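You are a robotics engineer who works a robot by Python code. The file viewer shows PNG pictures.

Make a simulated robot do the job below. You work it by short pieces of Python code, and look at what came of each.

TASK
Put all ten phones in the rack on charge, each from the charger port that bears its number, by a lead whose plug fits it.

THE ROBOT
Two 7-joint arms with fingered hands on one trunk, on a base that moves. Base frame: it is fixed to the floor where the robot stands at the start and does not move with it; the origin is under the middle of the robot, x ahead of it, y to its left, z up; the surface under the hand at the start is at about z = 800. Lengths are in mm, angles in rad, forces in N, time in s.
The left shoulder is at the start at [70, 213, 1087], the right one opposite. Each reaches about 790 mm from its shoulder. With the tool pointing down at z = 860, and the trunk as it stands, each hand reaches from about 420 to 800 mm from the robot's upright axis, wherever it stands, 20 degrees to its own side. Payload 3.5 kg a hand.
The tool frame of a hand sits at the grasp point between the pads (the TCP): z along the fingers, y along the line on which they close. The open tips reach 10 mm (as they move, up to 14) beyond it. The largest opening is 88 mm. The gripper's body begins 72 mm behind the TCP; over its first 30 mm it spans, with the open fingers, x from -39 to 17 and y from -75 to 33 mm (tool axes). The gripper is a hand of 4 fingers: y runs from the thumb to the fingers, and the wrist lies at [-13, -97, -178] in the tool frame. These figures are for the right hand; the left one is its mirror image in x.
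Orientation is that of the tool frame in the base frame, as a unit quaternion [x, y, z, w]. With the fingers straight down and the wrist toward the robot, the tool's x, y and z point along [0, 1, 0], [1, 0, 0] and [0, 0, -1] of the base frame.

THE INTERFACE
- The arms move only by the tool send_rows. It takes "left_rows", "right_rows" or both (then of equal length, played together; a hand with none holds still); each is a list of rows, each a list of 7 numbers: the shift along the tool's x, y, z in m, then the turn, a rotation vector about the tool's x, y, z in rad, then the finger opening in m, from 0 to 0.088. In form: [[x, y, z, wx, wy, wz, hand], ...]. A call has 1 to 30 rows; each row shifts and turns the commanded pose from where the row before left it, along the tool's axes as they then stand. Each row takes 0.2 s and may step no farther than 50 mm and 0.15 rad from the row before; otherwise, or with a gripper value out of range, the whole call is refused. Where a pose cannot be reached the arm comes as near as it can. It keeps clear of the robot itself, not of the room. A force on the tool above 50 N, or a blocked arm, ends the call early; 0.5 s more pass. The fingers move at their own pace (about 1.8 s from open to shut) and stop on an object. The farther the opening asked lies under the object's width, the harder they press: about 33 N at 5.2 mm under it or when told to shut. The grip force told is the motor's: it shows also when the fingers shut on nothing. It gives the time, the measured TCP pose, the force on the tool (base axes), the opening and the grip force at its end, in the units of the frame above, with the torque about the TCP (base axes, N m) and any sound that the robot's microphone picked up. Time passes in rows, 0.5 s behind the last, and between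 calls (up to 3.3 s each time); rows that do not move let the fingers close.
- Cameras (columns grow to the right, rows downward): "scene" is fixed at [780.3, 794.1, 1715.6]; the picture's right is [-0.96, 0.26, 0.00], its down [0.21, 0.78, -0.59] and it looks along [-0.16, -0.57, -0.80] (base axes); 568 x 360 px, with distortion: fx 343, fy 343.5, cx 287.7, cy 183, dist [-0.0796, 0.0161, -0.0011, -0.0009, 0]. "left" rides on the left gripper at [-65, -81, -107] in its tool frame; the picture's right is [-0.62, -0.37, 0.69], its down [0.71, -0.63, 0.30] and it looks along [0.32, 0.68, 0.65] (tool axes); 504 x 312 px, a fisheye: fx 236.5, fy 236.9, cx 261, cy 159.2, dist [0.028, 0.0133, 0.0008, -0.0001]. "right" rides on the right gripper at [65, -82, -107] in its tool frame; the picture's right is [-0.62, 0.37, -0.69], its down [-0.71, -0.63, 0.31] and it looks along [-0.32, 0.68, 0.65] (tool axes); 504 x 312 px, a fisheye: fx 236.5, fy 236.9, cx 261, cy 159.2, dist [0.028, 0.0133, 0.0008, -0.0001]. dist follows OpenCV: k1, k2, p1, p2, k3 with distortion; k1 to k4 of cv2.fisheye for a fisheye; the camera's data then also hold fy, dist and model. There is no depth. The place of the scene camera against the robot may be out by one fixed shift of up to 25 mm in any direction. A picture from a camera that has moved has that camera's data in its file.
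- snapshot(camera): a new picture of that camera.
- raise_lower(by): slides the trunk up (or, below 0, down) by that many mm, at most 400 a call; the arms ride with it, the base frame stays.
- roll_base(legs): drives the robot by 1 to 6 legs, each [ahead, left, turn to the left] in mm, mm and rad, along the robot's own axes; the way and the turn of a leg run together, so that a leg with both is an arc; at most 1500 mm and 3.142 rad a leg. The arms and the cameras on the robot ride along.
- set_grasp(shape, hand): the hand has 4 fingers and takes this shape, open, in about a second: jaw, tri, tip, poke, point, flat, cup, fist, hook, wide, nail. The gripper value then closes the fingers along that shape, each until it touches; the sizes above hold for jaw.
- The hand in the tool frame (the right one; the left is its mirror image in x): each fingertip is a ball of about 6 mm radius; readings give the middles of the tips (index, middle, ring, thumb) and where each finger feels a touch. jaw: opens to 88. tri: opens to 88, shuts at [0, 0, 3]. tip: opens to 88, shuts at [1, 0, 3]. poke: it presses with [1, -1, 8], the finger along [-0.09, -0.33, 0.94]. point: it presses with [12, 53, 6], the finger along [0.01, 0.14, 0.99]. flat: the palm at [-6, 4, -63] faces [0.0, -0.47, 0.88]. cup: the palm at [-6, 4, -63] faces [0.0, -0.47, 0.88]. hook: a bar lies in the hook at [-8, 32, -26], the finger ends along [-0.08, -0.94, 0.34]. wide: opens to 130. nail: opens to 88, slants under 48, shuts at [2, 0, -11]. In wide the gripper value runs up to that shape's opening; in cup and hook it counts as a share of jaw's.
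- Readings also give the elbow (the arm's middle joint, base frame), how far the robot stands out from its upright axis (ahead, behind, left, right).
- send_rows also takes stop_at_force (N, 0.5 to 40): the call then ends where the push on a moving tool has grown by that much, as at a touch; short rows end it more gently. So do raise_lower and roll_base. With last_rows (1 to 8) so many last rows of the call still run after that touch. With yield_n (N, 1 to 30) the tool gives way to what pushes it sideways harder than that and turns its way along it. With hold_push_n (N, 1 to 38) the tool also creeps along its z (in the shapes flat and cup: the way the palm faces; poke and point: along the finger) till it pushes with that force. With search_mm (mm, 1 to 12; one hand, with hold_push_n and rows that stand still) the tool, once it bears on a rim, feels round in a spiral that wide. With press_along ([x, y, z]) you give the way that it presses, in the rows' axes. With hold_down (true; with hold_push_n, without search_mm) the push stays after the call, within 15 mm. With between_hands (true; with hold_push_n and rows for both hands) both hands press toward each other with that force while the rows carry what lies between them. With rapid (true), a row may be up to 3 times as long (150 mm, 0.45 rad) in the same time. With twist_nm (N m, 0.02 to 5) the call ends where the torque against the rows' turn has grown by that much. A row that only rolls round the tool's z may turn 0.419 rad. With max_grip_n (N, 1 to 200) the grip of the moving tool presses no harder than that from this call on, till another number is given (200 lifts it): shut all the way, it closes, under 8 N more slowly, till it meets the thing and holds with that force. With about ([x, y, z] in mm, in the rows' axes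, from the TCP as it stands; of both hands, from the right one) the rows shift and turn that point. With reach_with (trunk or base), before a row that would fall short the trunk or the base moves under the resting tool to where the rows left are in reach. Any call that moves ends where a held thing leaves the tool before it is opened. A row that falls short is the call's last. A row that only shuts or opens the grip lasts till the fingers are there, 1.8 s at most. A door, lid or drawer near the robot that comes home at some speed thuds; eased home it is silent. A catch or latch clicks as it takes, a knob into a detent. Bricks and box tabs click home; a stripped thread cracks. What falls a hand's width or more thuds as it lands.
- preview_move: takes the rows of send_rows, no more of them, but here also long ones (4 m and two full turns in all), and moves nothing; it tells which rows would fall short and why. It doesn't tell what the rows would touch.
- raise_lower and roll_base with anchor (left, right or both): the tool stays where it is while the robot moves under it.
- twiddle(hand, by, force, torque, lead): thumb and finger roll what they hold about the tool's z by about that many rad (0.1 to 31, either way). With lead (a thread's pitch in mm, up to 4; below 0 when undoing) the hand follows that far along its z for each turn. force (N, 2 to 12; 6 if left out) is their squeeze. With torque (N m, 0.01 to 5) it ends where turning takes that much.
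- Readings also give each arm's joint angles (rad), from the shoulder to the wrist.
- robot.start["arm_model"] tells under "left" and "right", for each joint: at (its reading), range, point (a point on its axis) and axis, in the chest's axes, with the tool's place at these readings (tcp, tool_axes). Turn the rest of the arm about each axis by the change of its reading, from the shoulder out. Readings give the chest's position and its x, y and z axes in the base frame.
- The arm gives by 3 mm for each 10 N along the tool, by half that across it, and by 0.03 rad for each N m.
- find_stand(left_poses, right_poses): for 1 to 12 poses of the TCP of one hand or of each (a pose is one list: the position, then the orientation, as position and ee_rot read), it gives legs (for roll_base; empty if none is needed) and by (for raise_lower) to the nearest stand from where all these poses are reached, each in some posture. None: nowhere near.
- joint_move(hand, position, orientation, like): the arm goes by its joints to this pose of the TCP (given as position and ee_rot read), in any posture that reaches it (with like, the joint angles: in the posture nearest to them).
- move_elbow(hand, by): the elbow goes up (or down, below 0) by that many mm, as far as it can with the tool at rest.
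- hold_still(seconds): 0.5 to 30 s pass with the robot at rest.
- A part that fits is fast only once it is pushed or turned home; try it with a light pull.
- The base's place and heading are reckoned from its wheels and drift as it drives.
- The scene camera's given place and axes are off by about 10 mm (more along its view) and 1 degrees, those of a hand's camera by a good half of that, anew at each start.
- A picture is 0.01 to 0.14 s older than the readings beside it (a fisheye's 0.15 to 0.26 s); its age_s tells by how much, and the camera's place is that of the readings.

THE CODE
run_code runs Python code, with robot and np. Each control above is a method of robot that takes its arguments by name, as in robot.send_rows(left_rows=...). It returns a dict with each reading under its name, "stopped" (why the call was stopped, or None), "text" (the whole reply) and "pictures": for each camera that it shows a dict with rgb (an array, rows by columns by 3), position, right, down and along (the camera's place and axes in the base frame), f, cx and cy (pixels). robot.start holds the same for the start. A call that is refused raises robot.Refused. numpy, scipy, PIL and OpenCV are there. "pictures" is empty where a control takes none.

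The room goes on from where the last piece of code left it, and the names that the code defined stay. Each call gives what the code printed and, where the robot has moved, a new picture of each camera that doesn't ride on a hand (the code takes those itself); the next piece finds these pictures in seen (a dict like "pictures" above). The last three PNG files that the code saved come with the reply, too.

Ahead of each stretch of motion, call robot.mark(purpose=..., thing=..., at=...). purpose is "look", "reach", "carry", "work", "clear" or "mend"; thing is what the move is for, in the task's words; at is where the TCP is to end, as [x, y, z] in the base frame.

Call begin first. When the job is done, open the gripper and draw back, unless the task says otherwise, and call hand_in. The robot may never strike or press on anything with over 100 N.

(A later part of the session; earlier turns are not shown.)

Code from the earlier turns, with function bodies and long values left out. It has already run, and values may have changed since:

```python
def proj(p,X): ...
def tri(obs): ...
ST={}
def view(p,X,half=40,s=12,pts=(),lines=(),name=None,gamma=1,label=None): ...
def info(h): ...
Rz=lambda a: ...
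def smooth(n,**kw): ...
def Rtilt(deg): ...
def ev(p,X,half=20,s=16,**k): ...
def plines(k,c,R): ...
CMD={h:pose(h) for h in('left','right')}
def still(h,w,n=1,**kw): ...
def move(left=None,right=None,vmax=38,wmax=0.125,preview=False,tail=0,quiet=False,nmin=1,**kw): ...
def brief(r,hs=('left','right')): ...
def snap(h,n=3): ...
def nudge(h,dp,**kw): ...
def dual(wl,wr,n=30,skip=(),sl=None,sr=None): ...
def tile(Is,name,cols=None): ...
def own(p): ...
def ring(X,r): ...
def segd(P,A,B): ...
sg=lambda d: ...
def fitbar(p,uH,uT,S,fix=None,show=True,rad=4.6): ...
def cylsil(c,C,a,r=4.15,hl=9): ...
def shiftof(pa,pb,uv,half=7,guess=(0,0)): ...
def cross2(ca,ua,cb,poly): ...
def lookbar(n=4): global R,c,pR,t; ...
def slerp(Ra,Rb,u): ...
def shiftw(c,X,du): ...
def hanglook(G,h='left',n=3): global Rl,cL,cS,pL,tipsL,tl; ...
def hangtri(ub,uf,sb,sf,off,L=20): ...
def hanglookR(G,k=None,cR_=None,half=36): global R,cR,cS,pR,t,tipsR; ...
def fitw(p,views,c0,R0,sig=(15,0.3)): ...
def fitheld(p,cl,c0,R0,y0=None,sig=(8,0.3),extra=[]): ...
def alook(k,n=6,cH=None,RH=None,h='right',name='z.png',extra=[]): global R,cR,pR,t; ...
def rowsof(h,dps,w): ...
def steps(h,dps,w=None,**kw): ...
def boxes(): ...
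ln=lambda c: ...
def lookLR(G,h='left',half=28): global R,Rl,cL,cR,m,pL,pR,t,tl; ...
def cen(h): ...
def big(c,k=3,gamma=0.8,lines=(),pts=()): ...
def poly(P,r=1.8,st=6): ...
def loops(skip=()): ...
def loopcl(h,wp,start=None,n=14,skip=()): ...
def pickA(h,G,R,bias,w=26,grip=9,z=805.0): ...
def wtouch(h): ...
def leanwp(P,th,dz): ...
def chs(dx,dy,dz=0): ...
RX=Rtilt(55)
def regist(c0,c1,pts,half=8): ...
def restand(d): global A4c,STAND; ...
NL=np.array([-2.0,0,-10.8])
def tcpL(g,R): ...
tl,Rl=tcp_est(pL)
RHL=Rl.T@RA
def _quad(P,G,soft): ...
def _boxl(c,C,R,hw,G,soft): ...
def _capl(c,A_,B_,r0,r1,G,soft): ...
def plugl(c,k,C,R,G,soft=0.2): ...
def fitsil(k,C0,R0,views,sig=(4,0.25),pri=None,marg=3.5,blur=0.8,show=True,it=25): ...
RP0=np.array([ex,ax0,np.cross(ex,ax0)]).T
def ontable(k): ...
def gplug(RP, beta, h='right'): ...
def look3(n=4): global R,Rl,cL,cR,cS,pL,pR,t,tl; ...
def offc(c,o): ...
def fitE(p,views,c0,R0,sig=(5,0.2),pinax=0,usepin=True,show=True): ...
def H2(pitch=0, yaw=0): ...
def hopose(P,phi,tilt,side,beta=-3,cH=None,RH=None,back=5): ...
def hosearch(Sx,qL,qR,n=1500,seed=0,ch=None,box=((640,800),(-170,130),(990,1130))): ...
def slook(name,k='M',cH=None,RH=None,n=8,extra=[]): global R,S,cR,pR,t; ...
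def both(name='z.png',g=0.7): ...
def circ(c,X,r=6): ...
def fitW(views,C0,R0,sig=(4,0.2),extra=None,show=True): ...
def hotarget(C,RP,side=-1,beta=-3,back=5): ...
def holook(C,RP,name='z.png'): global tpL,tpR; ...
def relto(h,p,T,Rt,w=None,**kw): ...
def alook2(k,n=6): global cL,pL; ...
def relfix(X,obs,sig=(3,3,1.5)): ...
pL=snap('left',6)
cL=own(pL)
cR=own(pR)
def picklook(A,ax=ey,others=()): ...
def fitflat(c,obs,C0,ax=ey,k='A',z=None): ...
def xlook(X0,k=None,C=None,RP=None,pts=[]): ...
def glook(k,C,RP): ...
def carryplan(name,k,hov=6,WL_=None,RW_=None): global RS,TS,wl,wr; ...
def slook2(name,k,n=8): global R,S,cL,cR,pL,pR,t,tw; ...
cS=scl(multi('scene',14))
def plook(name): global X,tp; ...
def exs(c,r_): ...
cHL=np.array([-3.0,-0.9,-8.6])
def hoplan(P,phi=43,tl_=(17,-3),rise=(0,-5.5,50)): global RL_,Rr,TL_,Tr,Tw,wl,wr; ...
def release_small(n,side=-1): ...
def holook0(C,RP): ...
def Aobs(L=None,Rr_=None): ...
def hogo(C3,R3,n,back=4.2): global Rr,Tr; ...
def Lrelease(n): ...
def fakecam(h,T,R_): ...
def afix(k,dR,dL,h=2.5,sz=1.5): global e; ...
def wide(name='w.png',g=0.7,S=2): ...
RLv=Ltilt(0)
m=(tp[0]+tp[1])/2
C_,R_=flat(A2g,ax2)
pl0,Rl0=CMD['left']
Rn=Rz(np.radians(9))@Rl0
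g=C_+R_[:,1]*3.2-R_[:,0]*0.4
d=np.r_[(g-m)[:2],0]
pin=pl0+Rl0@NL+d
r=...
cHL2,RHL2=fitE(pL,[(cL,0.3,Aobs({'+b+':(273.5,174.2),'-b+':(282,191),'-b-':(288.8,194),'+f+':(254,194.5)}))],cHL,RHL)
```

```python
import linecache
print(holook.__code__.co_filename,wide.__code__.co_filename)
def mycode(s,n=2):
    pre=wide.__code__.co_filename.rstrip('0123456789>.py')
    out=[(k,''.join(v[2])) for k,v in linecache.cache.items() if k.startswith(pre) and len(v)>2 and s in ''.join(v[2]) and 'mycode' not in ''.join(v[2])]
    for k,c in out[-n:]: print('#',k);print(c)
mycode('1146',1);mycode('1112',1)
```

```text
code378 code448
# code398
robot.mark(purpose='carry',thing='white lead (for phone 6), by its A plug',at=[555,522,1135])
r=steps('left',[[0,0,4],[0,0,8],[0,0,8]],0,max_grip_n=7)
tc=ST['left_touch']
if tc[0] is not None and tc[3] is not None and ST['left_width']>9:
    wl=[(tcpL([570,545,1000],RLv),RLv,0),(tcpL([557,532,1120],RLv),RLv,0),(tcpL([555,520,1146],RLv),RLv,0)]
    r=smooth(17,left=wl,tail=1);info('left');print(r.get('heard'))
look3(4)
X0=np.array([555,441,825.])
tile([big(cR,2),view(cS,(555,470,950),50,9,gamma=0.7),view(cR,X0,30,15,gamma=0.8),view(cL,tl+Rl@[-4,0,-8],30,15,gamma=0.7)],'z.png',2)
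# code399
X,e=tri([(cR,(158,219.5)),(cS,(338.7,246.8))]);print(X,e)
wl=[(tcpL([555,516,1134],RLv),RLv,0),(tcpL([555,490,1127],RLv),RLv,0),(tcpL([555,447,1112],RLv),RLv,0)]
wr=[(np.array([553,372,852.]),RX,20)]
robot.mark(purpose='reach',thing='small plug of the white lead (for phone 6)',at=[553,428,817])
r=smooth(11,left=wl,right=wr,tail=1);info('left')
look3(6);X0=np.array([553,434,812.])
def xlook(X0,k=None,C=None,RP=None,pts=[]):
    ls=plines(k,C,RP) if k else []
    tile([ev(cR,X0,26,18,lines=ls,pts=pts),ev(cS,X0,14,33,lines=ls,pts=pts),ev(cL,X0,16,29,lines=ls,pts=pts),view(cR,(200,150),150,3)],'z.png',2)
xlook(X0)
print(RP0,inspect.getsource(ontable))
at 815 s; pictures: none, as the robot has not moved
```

```python
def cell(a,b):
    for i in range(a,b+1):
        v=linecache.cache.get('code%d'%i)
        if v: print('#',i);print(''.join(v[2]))
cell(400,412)
```

```text
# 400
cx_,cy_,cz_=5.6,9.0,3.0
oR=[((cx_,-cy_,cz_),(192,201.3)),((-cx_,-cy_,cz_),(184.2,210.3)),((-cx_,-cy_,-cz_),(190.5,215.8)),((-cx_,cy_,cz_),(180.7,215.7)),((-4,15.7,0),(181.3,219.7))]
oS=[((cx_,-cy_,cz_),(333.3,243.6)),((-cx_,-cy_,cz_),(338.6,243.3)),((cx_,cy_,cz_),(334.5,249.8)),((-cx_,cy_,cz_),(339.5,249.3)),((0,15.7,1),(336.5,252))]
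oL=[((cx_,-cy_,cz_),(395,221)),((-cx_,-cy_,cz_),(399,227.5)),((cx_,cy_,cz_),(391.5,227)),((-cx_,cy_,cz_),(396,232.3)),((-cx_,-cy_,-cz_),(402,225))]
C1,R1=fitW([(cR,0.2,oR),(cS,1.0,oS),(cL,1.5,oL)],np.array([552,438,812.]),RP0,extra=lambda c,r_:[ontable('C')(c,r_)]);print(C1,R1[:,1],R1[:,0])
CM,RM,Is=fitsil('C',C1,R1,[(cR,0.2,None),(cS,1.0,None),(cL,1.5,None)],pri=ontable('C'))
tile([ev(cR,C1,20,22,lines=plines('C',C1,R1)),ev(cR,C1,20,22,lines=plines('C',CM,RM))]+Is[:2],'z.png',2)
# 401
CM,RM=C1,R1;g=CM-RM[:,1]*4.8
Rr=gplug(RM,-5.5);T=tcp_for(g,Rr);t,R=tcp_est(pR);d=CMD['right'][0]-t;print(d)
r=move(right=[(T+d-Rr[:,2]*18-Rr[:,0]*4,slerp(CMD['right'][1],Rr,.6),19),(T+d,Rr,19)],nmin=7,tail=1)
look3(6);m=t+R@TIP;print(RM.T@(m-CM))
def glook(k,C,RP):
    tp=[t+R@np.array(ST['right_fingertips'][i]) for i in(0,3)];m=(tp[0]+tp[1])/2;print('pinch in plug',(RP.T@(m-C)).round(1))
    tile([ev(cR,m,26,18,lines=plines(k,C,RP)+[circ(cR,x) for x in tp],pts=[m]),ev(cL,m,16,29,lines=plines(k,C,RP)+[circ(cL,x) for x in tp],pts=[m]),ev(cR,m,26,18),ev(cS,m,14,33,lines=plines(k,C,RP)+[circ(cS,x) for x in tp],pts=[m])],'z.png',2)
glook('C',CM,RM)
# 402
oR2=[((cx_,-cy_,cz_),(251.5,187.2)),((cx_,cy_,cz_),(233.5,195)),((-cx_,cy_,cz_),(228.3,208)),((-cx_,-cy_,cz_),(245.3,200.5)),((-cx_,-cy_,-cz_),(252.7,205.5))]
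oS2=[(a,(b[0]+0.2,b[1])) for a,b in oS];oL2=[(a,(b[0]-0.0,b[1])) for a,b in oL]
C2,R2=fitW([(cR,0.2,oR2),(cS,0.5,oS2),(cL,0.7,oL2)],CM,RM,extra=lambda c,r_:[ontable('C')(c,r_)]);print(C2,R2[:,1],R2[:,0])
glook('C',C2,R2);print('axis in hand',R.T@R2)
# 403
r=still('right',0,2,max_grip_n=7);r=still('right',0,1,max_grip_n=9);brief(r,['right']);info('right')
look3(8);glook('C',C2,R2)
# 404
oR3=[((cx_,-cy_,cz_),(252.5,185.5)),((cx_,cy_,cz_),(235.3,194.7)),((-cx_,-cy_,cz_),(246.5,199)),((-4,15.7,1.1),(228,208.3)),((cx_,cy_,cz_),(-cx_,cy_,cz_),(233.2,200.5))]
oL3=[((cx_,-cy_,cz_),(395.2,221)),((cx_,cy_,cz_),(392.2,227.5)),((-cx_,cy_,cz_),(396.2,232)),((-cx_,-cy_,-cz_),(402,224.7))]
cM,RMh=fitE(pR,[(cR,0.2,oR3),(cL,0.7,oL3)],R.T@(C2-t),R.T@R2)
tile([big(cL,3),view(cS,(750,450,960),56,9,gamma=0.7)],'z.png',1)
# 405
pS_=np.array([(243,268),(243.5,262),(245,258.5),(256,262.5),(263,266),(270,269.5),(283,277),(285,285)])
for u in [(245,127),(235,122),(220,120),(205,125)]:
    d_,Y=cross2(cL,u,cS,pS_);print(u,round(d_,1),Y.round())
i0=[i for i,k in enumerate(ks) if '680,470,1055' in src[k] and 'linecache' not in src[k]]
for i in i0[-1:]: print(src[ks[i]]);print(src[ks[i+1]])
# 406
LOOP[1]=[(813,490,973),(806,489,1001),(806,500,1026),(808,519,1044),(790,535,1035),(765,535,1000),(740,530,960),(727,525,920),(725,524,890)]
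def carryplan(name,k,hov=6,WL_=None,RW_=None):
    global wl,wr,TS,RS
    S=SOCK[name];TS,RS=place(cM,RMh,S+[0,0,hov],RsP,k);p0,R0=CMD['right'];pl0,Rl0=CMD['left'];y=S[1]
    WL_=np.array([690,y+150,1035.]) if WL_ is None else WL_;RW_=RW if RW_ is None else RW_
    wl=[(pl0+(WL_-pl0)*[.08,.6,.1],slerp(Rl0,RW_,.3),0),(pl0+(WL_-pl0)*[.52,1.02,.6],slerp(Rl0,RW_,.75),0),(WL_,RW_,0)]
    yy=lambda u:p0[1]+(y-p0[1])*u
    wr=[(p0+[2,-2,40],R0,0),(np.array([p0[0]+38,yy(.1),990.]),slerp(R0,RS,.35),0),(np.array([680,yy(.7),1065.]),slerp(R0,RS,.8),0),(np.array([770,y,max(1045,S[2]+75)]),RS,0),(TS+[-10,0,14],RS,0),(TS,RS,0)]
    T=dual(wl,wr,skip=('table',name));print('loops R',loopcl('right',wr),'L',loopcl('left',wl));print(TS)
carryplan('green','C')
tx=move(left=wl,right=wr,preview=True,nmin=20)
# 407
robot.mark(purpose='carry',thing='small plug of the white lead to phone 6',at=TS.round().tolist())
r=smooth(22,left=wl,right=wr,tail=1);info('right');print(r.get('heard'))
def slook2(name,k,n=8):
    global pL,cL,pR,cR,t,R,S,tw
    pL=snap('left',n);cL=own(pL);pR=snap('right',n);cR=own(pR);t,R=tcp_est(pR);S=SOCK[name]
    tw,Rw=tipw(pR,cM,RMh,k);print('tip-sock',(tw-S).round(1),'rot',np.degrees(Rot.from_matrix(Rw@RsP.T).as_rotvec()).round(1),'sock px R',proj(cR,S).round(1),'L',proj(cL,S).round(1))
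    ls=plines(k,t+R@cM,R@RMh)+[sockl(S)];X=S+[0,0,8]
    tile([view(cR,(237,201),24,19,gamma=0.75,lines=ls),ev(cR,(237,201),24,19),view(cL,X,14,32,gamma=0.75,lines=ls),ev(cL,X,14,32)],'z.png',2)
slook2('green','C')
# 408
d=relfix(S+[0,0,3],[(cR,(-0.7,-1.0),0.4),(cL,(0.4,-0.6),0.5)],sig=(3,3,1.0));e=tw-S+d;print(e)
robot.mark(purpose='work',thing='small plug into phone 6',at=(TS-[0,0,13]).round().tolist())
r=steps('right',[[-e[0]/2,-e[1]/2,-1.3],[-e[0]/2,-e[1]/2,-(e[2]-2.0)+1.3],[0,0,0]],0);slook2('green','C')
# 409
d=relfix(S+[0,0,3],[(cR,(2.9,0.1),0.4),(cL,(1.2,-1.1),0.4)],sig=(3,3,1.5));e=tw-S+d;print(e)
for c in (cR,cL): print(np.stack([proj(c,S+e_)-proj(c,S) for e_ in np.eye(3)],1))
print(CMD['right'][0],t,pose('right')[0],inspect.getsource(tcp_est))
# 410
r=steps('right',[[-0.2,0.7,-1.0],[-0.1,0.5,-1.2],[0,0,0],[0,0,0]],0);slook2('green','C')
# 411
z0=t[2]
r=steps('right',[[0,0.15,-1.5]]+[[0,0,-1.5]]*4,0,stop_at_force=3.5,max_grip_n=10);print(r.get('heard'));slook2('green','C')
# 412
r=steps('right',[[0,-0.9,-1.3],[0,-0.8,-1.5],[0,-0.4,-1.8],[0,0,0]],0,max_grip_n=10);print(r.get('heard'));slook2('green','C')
at 815 s; pictures: none, as the robot has not moved
```

```python
cHL,RHL=cHL2,RHL2
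p0,R0=CMD['right'];pl0,Rl0=CMD['left']
wl=[(tcpL([572,547,1000],RLv),RLv,0),(tcpL([557,532,1120],RLv),RLv,0),(tcpL([555,520,1146],RLv),RLv,0)]
wr=[(np.array([711,358,1015.]),R0,21),(np.array([680,350,1040.]),Rtilt(15),21),(np.array([615,340,1025.]),Rtilt(35),21),(np.array([565,332,955.]),Rtilt(50),20),(np.array([555,330,900.]),RX,20)]
dual(wl,wr);print(loopcl('right',wr),loopcl('left',wl))
tx=move(left=wl,right=wr,preview=True,nmin=18)
```

```text
mutual 109 at 0; dist [272. 277. 272. 260. 240. 223. 212. 213. 231. 265. 304.]
  left clear 5.9 ('table', 0.0) ikerr 3.3 margin 0.02 [ 2.39  0.23  1.49  1.92  1.45 -0.14  0.09]
  right clear 27.9 ('teal', 0.0) ikerr 0.0 margin 0.27 [ 2.08  1.21  0.25  2.14 -0.34  0.04 -0.67]
[8, 15, 28, 31, 38, 37, 38, 42, 46, 47, 56, 71, 81, 95] [85, 84, 81, 80, 80, 81, 85, 96, 108, 122, 137, 153, 169, 183]
18 every row is in reach
left fingertips at the last pose, as now bent (base frame): [[566.0, 519.0, 1144.0], [554.0, 528.0, 1183.0], [553.0, 542.0, 1189.0], [542.0, 520.0, 1146.0]]
right fingertips at the last pose, as now bent (base frame): [[570.0, 333.0, 898.0], [549.0, 295.0, 917.0], [545.0, 281.0, 910.0], [537.0, 334.0, 899.0]]
at 815 s; pictures: scene
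```

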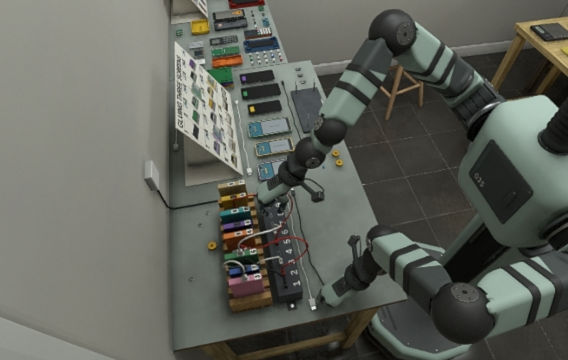

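```python
robot.mark(purpose='carry',thing='black lead (for phone 4), by its large plug',at=[555,522,1135])
r=smooth(19,left=wl,right=wr,tail=1);info('left');print(r.get('heard'))
look3(4)
X0=np.array([555,441,825.])
tile([big(cR,2),view(cS,(555,470,950),50,9,gamma=0.7),view(cR,X0,30,15,gamma=0.8),view(cL,tl+Rl@[-4,0,-8],30,15,gamma=0.7)],'z.png',2)
```

```text
t 820.1 stopped=None
 left p=[555.7, 521.6, 1134.0] F=[-0.4, 0.2, -0.8] w=12.1 g=7.3 q=[ 2.59  0.19  1.25  1.96  1.18 -0.25  0.16]
   touch [[-1.1, 7.1, -8.3], None, None, [-0.9, -8.8, -11.3]]
 right p=[554.4, 330.7, 899.8] F=[-0.1, -1.0, 0.0] w=17.8 g=0.1 q=[ 2.08  1.21  0.23  2.15 -0.36  0.05 -0.68]
  err left [ 0.6 -0.4 -1.2] [0.1 0.1 0.3]
  err right [-0.6  0.7 -0.2] [ 0.   0.  -0.1]
  tips [[-2.7, 10.9, -11.0], [-2.0, -13.3, -11.2]] mid [ 554.4  519.3 1145.1] touch [[-1.1, 7.1, -8.3], None, None, [-0.9, -8.8, -11.3]]
None
at 828 s; pictures: scene, z.png
```

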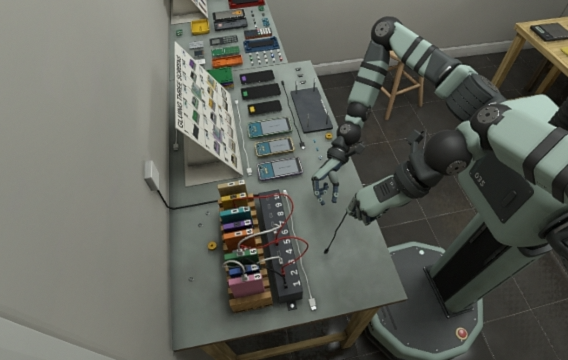

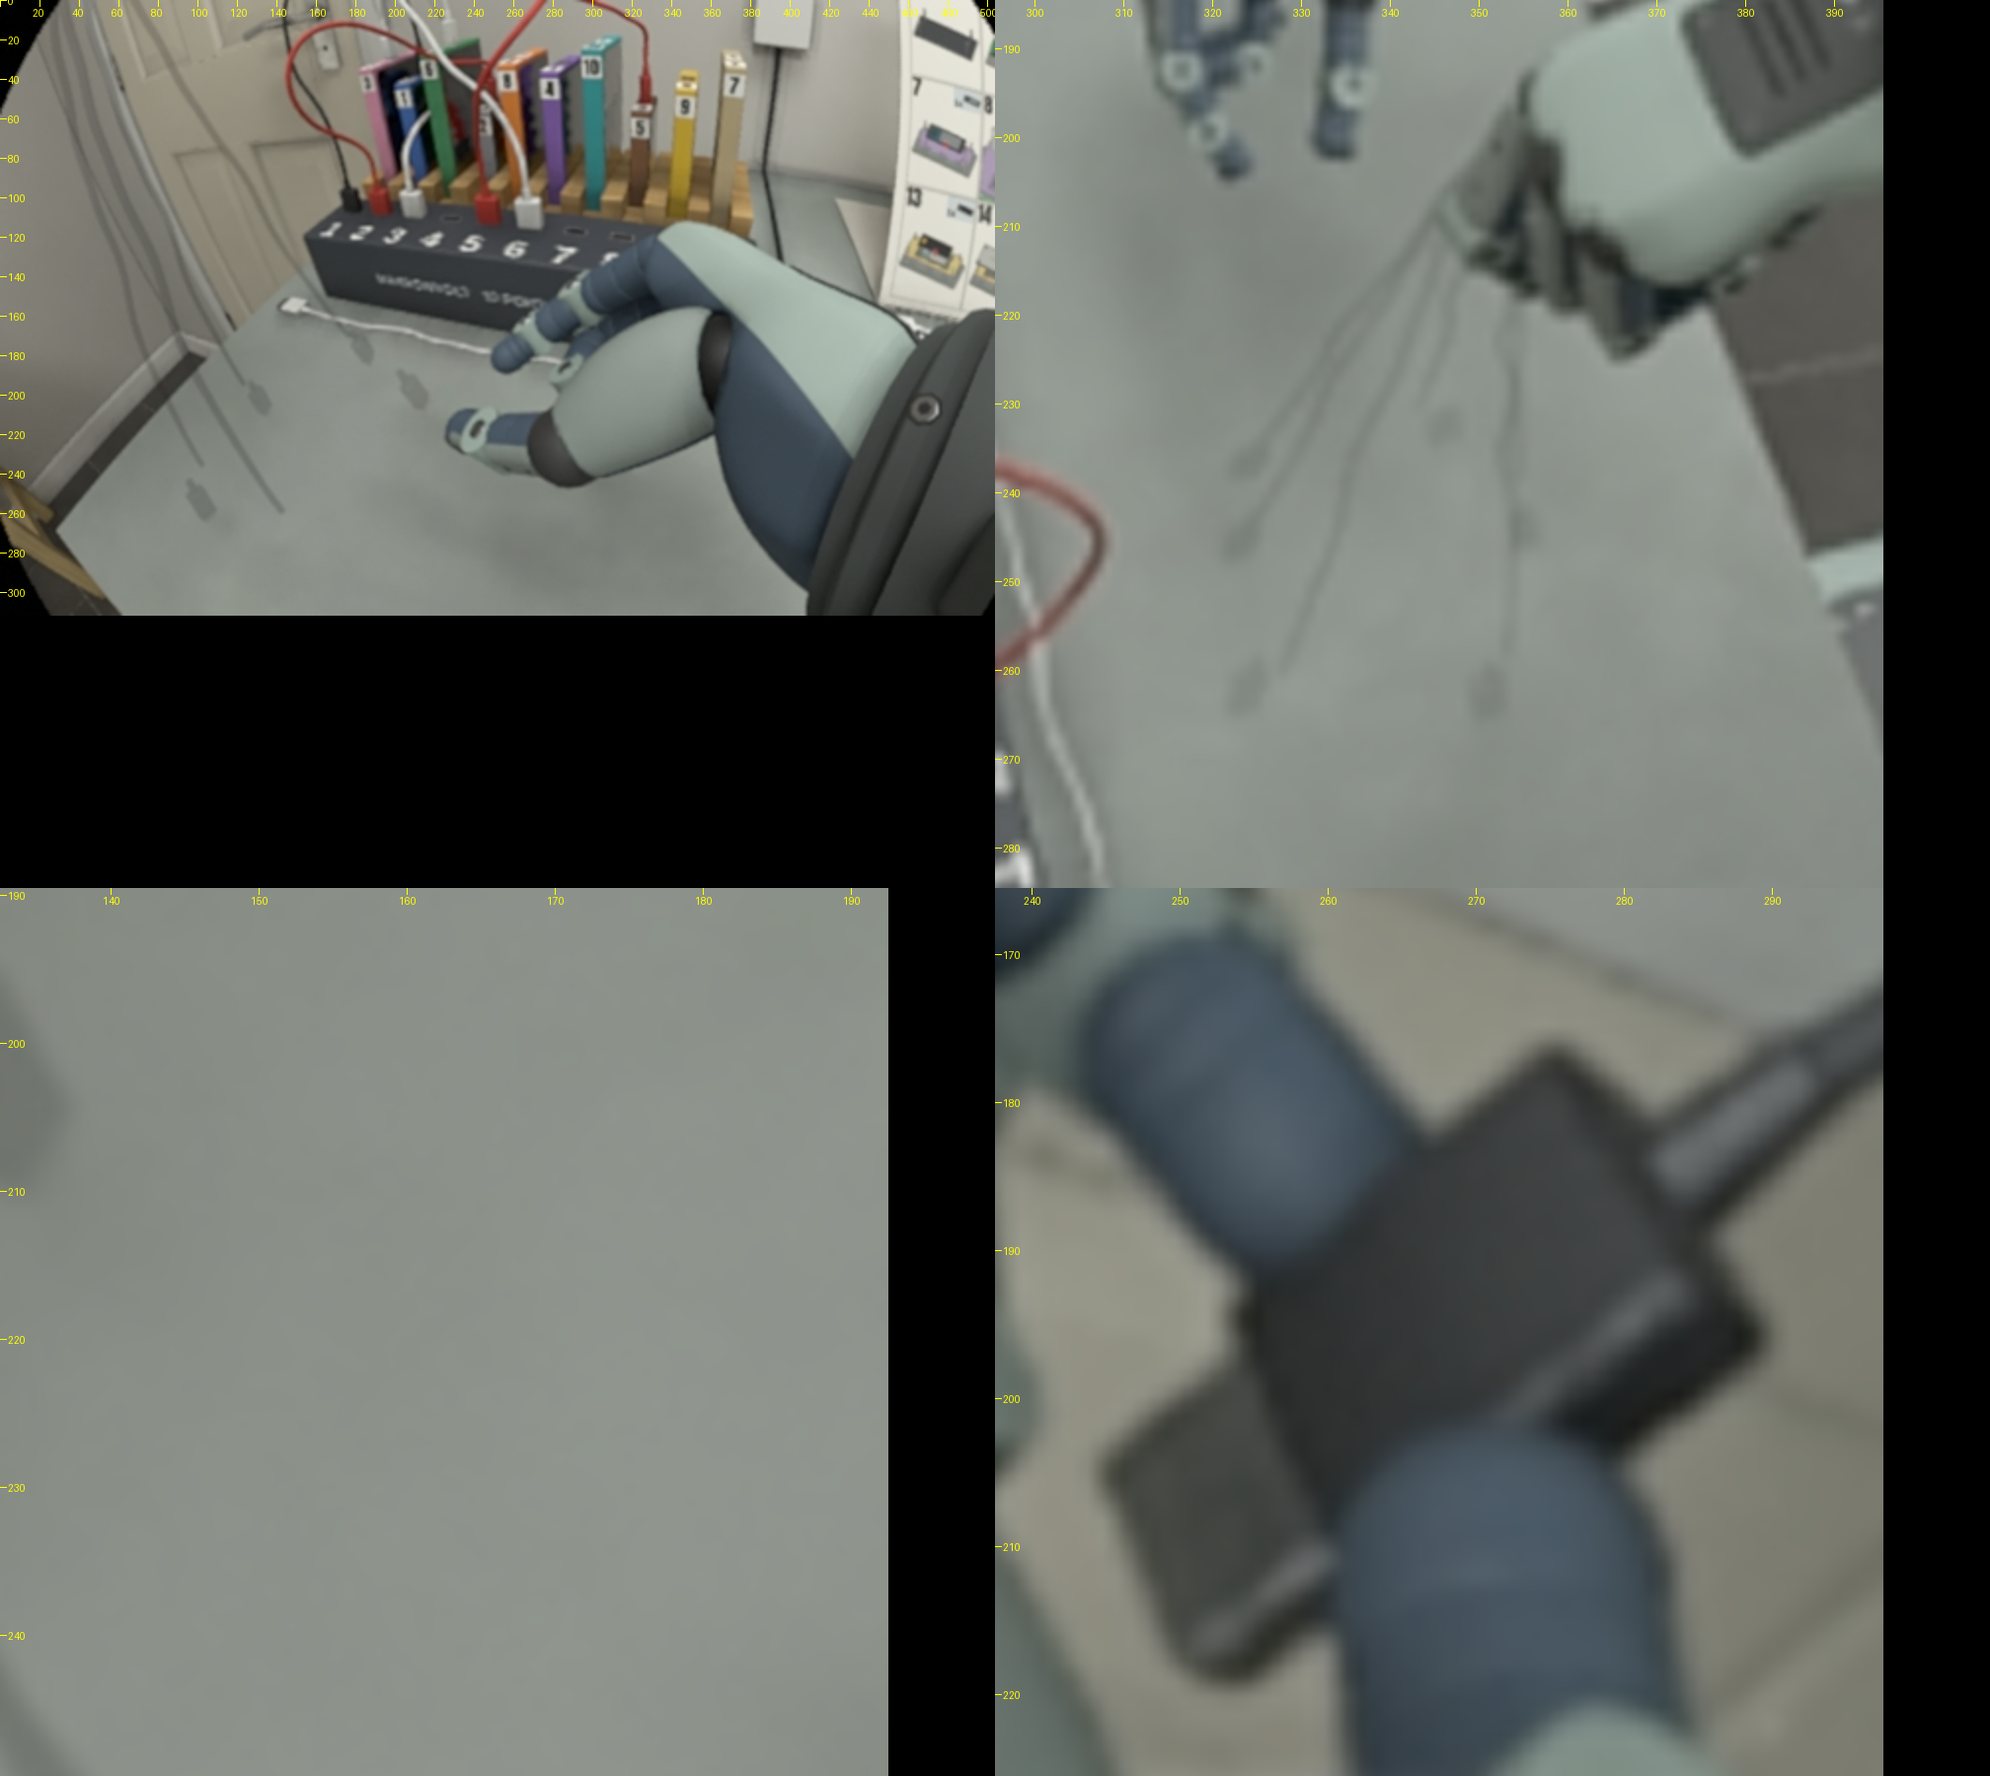

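```python
ims=[]
for i in range(6):
    p_=snap('right',1);ims.append(view(own(p_),(150,215),100,3))
tile(ims,'z.png',3);print(ST['t'])
```

```text
820.1
at 835 s; pictures: z.png
```

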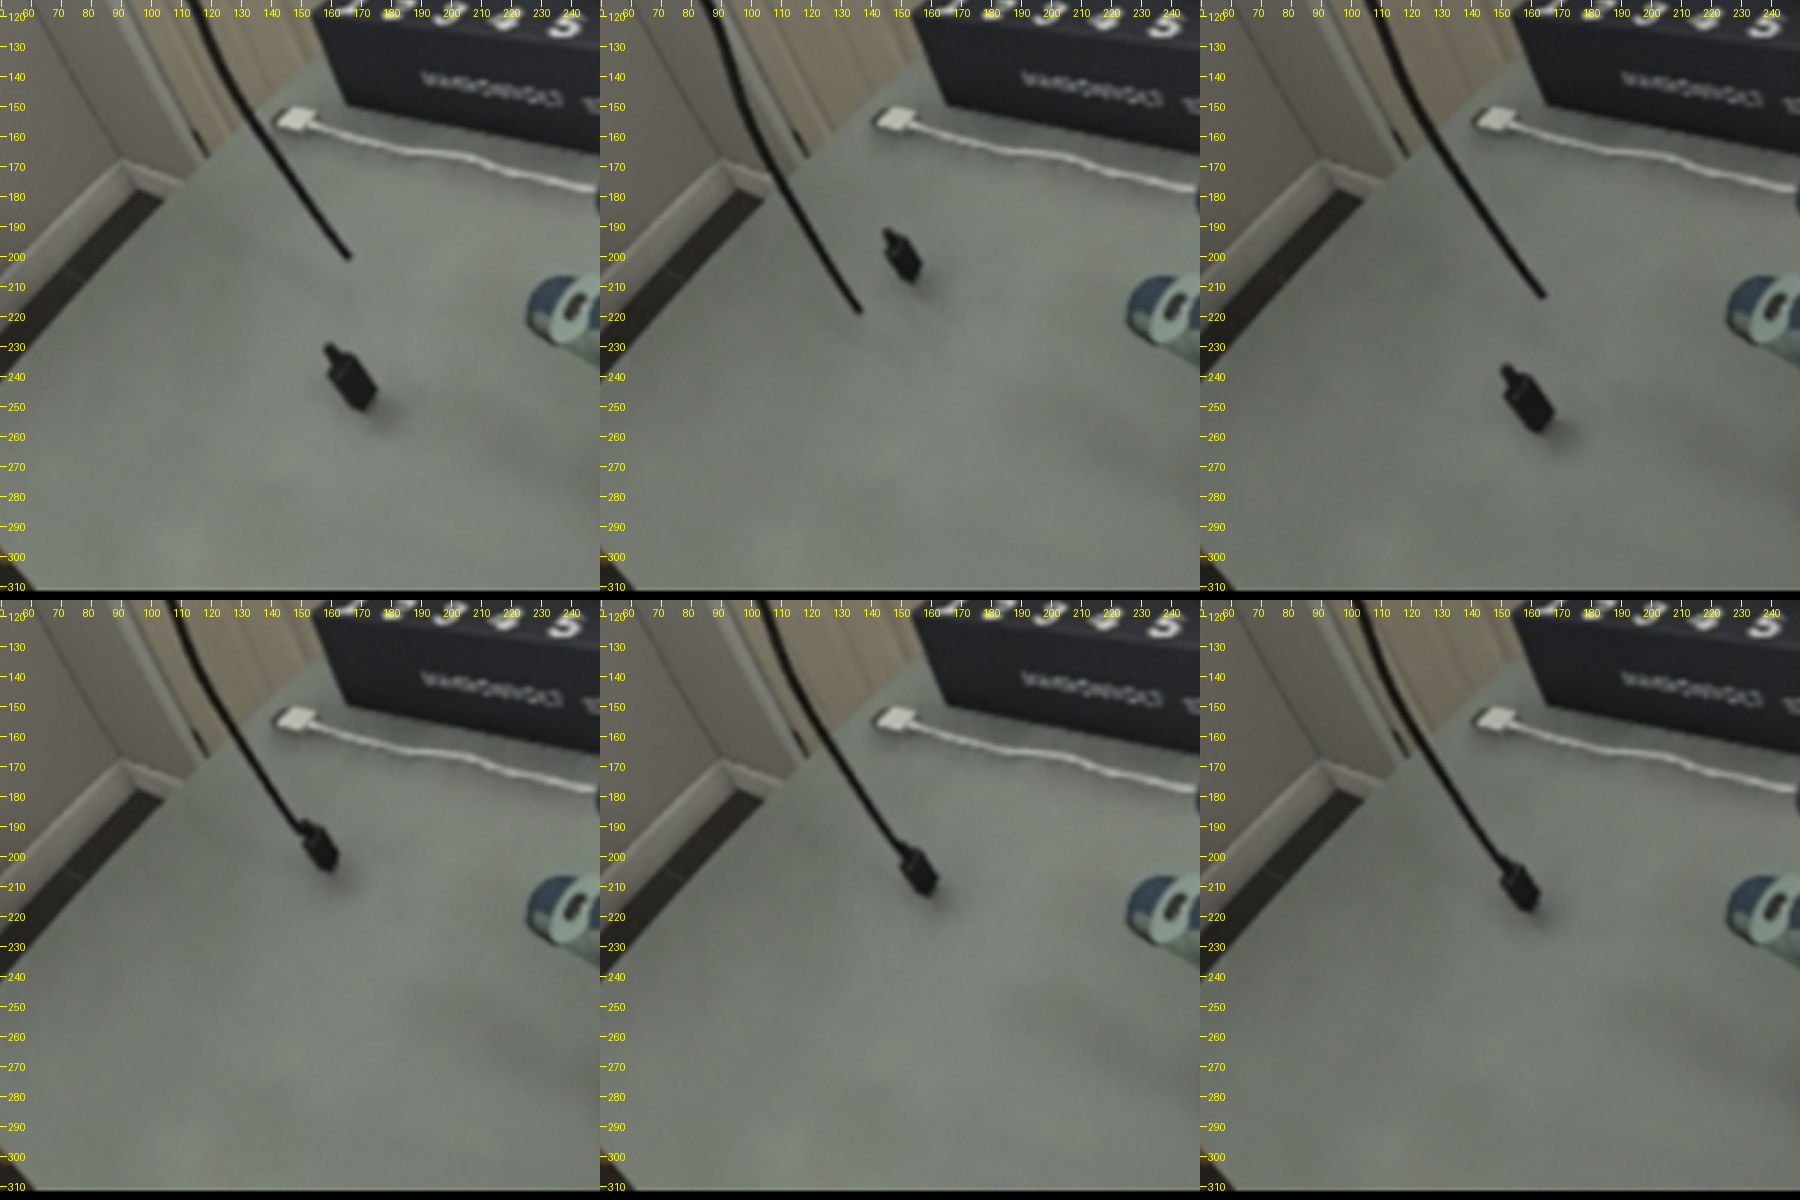

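```python
def darkc(p_,box=(110,170,210,290)):
    im=np.asarray(p_['rgb'],float).mean(2)[box[1]:box[3],box[0]:box[2]];from scipy.ndimage import uniform_filter
    f=uniform_filter(im,7);j,i=np.unravel_index(f.argmin(),f.shape);return (i+box[0],j+box[1])
out=[]
for i in range(12):
    p_=snap('right',1);out.append(darkc(p_,(130,175,215,290)))
print(out)
look3(2);tile([view(cR,X0,30,15,gamma=0.8),view(cS,X0,30,15,gamma=0.8)],'z.png',2)
```

```text
[(np.int64(158), np.int64(223)), (np.int64(158), np.int64(223)), (np.int64(158), np.int64(223)), (np.int64(158), np.int64(223)), (np.int64(158), np.int64(223)), (np.int64(158), np.int64(223)), (np.int64(158), np.int64(223)), (np.int64(158), np.int64(223)), (np.int64(158), np.int64(223)), (np.int64(158), np.int64(223)), (np.int64(158), np.int64(223)), (np.int64(158), np.int64(223))]
at 837 s; pictures: z.png
```

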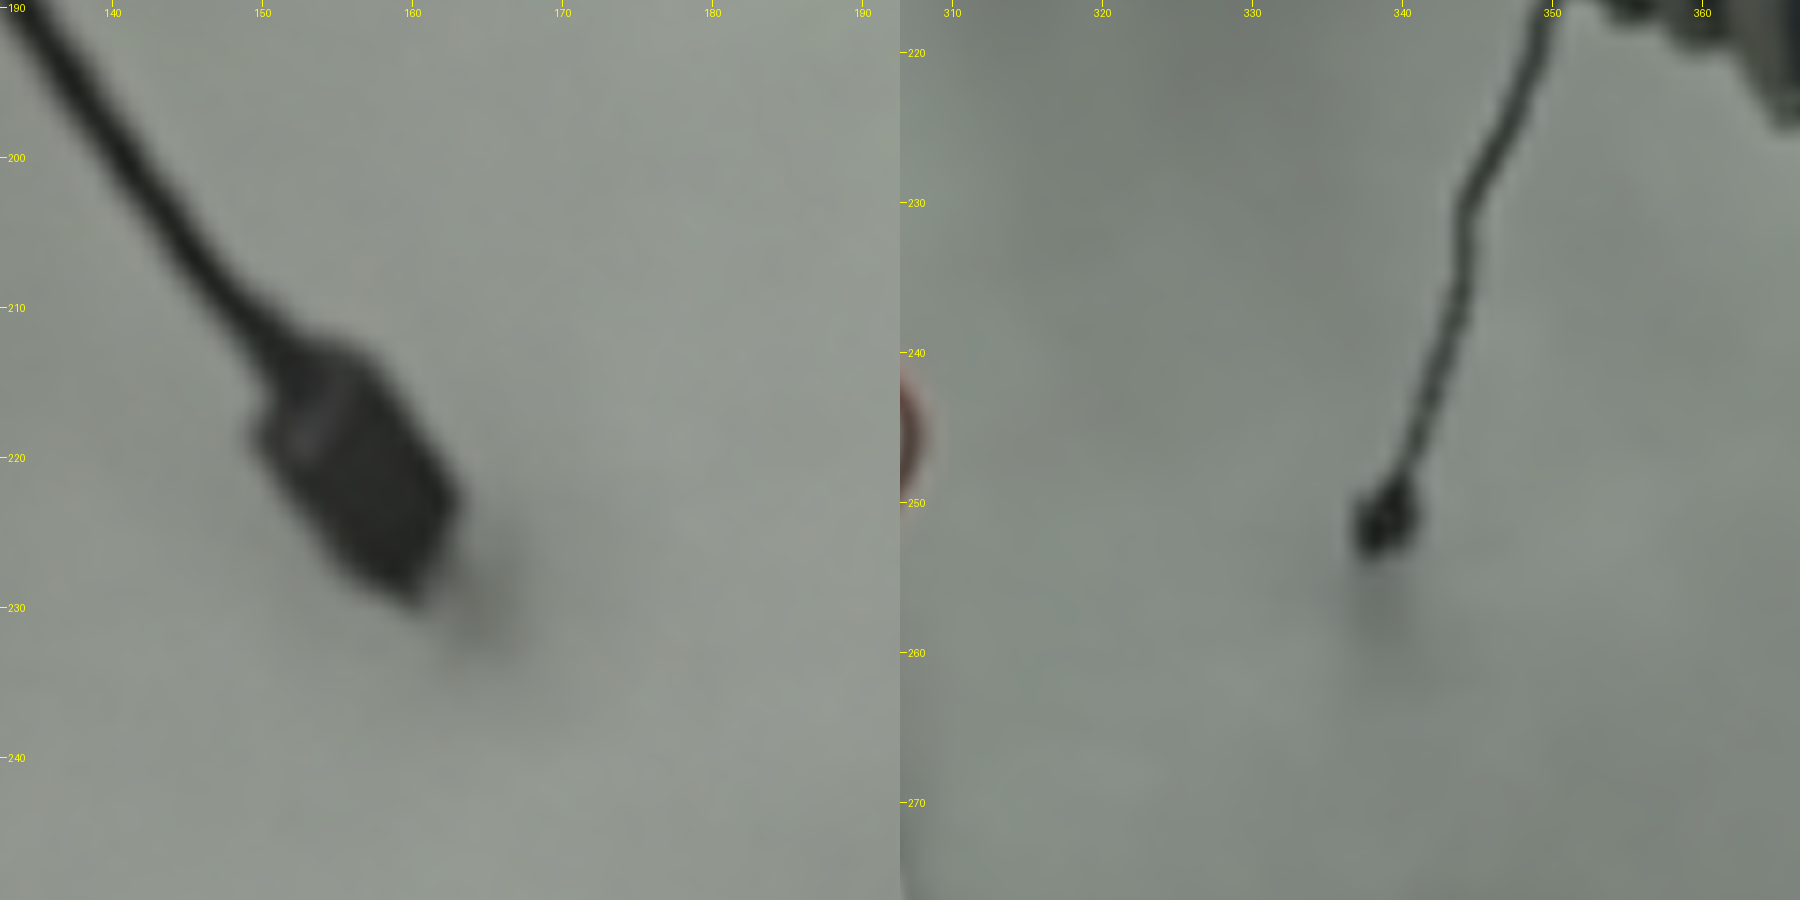

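```python
X,e=tri([(cR,(156.5,221)),(cS,(338.8,251.2))]);print(X,e)
print(X0,proj(cS,X0));
for ob in [((158,219.5),(338.7,246.8))]: print(tri([(cR,ob[0]),(cS,ob[1])]))
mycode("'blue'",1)
```

```text
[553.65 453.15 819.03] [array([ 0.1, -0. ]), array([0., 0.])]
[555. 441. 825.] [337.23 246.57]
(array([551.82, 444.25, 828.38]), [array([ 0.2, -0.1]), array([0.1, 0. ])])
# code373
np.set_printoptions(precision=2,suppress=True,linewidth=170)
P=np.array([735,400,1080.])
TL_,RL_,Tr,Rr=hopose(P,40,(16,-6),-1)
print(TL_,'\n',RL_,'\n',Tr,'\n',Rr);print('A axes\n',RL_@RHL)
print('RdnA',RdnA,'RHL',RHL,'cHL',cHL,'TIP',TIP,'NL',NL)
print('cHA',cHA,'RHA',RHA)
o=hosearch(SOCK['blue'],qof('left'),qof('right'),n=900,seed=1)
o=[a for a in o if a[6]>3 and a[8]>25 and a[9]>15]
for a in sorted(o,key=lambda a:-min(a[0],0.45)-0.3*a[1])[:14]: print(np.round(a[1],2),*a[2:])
at 837 s; pictures: none, as the robot has not moved
```

```python
wl=[(tcpL([555,517,1140],RLv),RLv,0),(tcpL([555,490,1135],RLv),RLv,0),(tcpL([555,447,1120],RLv),RLv,0)]
wr=[(np.array([554,381,852.]),RX,20)]
robot.mark(purpose='reach',thing='small plug of the black lead (for phone 4)',at=[554,437,817])
r=smooth(11,left=wl,right=wr,tail=1);info('left')
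look3(6);X0=np.array([554,443,812.]);xlook(X0)
```

```text
t 839.6 stopped=None
 left p=[556.1, 449.5, 1107.5] F=[0.4, -0.7, 0.2] w=11.7 g=6.8 q=[ 2.54 -0.06  1.26  1.79  1.16 -0.24  0.25]
   touch [[-2.4, 8.8, -9.2], None, None, [-2.3, -7.9, -11.0]]
 right p=[551.8, 382.2, 853.8] F=[0.1, 0.1, 0.0] w=17.8 g=0.2 q=[ 1.71  0.98  0.4   2.09 -0.59  0.22 -0.71]
  err left [ 1.   0.5 -1.7] [0.1 0.1 0.3]
  err right [-2.2  1.2  1.8] [ 0.1 -0.  -0.2]
  tips [[-2.0, 10.6, -9.7], [-2.0, -13.2, -12.6]] mid [ 554.7  447.5 1118.6] touch [[-2.4, 8.8, -9.2], None, None, [-2.3, -7.9, -11.0]]
at 840 s; pictures: scene, z.png
```

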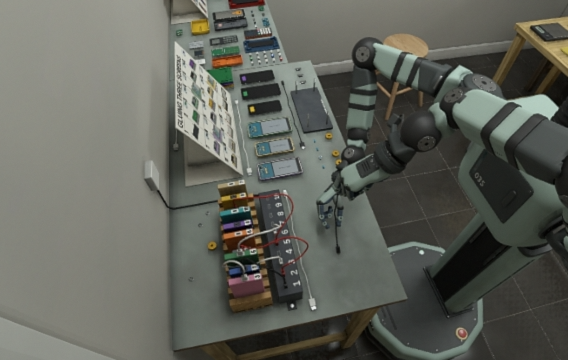

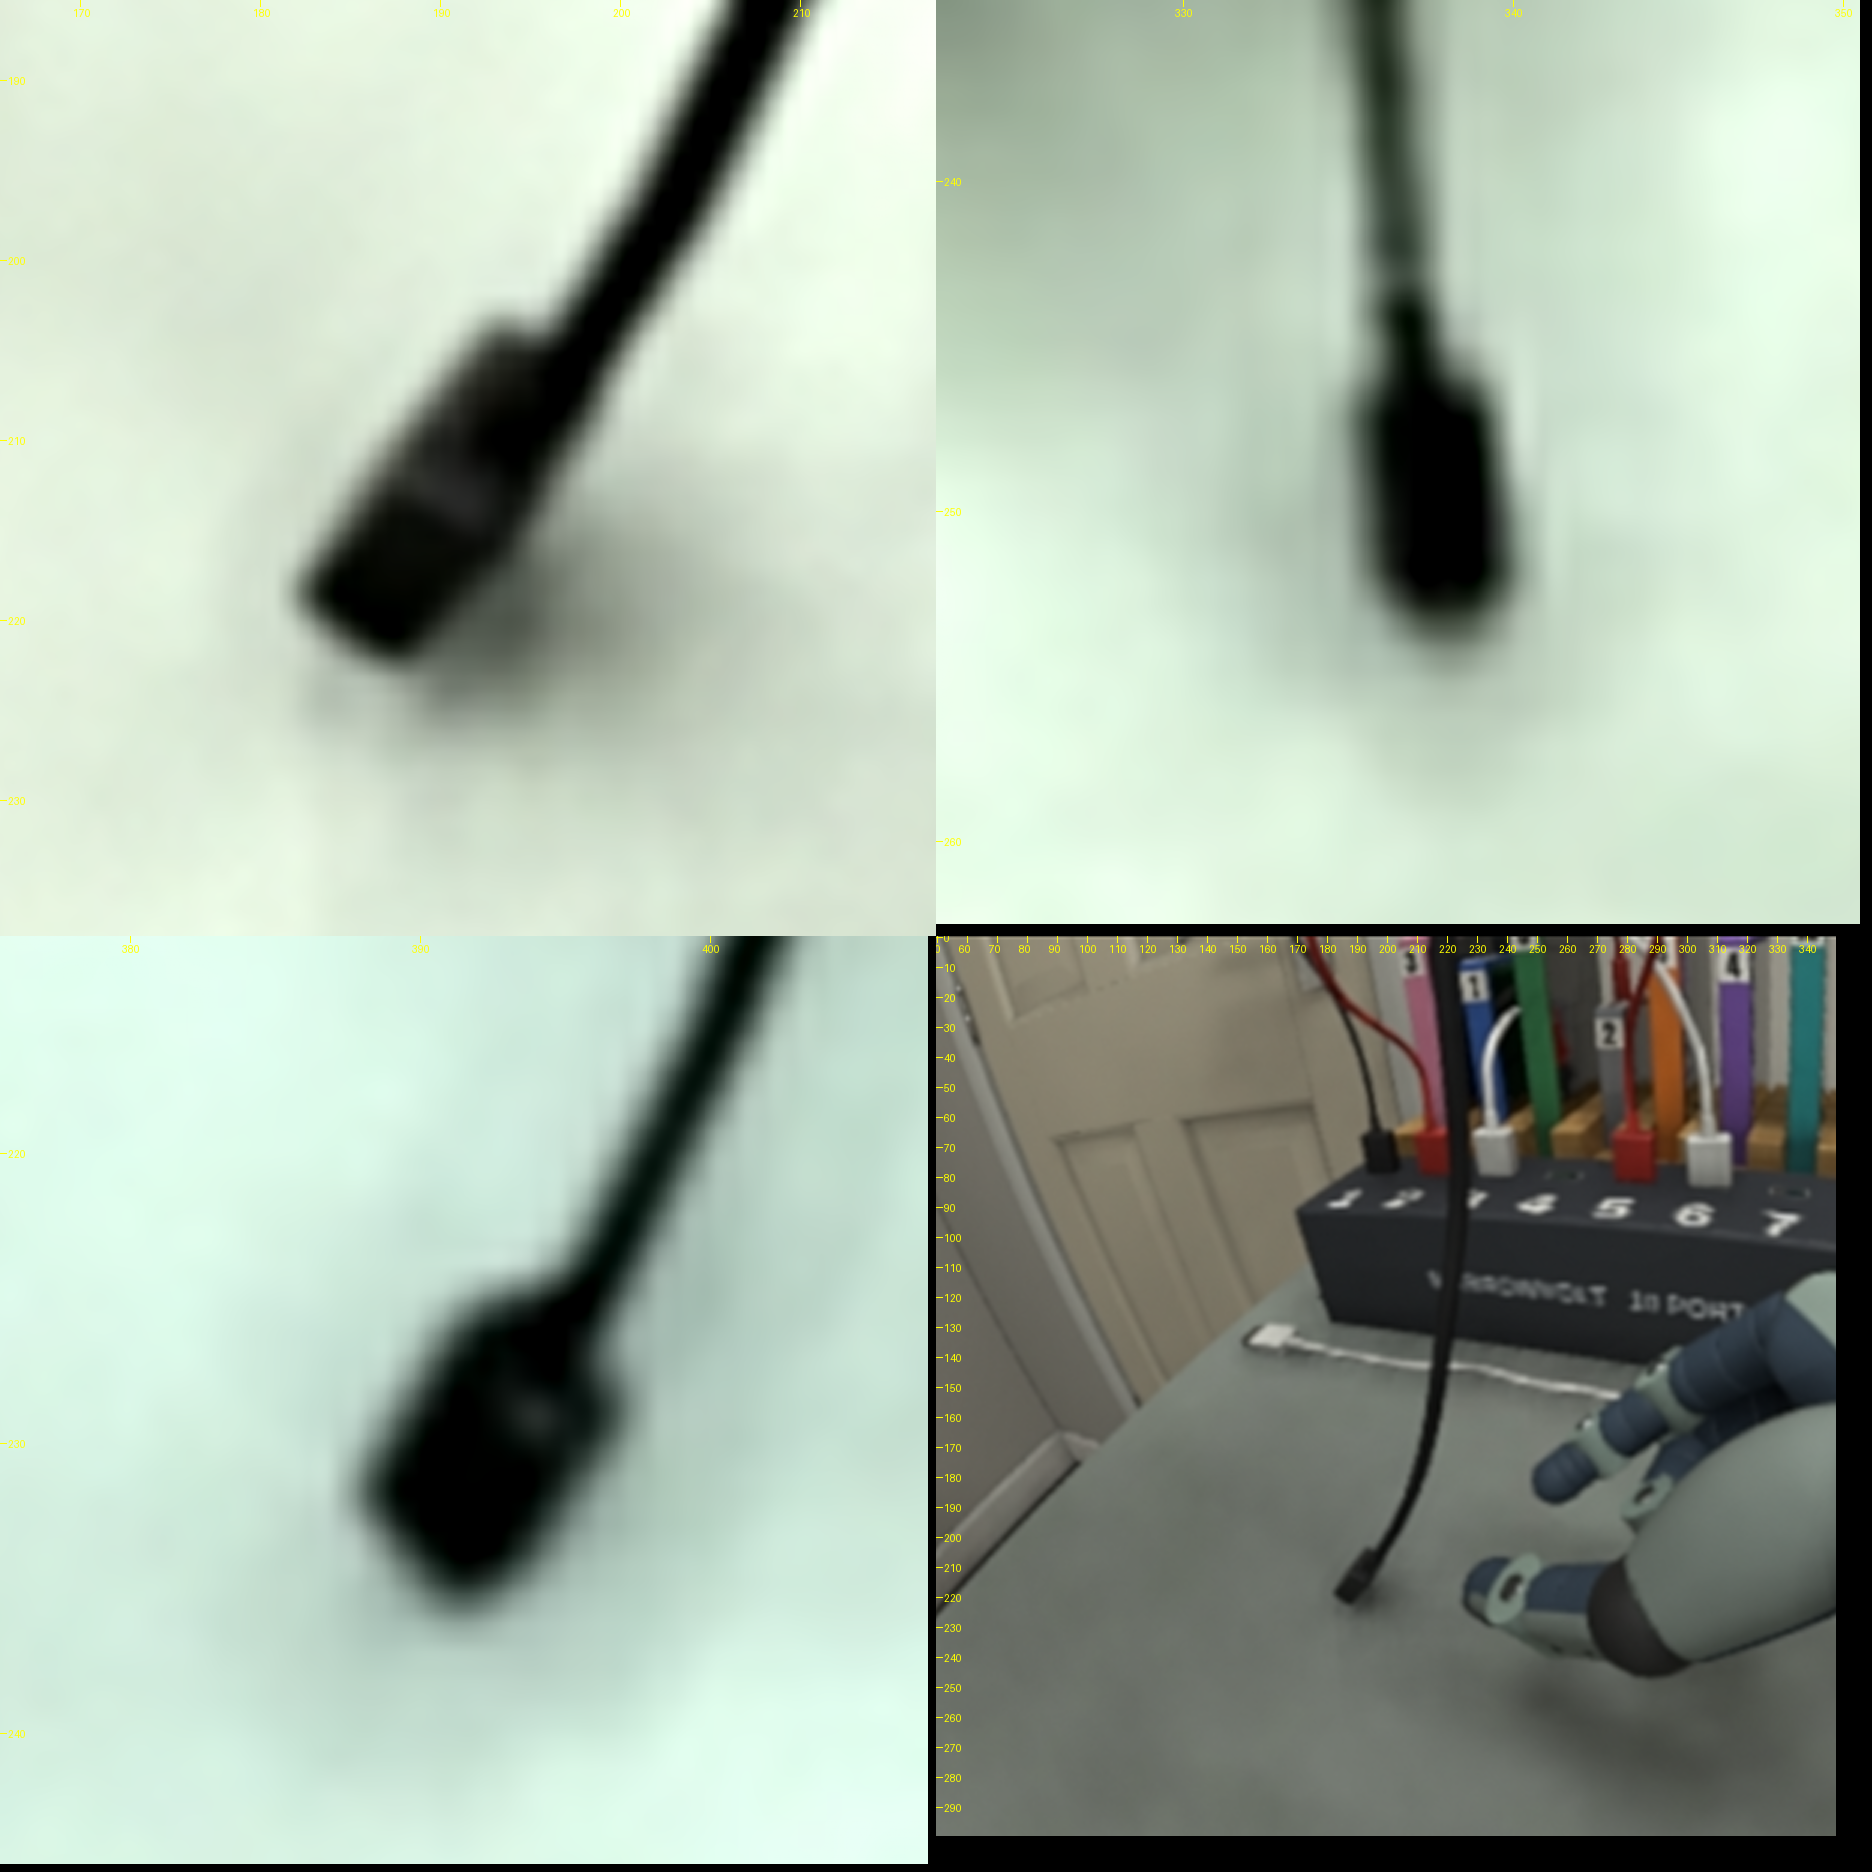

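```python
Xc,e=tri([(cR,(190.3,213)),(cS,(337.7,249.3))]);print(Xc,e,RP0)
CM,RM,Is=fitsil('M',Xc,RP0,[(cR,0.2,None),(cS,1.0,None),(cL,1.5,None)],pri=ontable('M'))
tile([ev(cR,CM,20,22,lines=plines('M',CM,RM)),ev(cL,CM,14,30,lines=plines('M',CM,RM))]+Is[:4],'z.png',2)
```

```text
[552.82 444.   811.66] [array([ 0.3, -0.1]), array([0.1, 0. ])] [[ 1.    0.03  0.03]
 [-0.04  0.71  0.71]
 [-0.   -0.71  0.71]]
C [553.1 444.8 810.2] axis [ 0.02  0.63 -0.78] wide [1.   0.03 0.04] offs [[0.0, 0.0], [-0.2, -0.3], [1.0, -0.4]] sd [0.69 0.84 1.16] [0.3 0.6 0.8]
at 840 s; pictures: z.png
```

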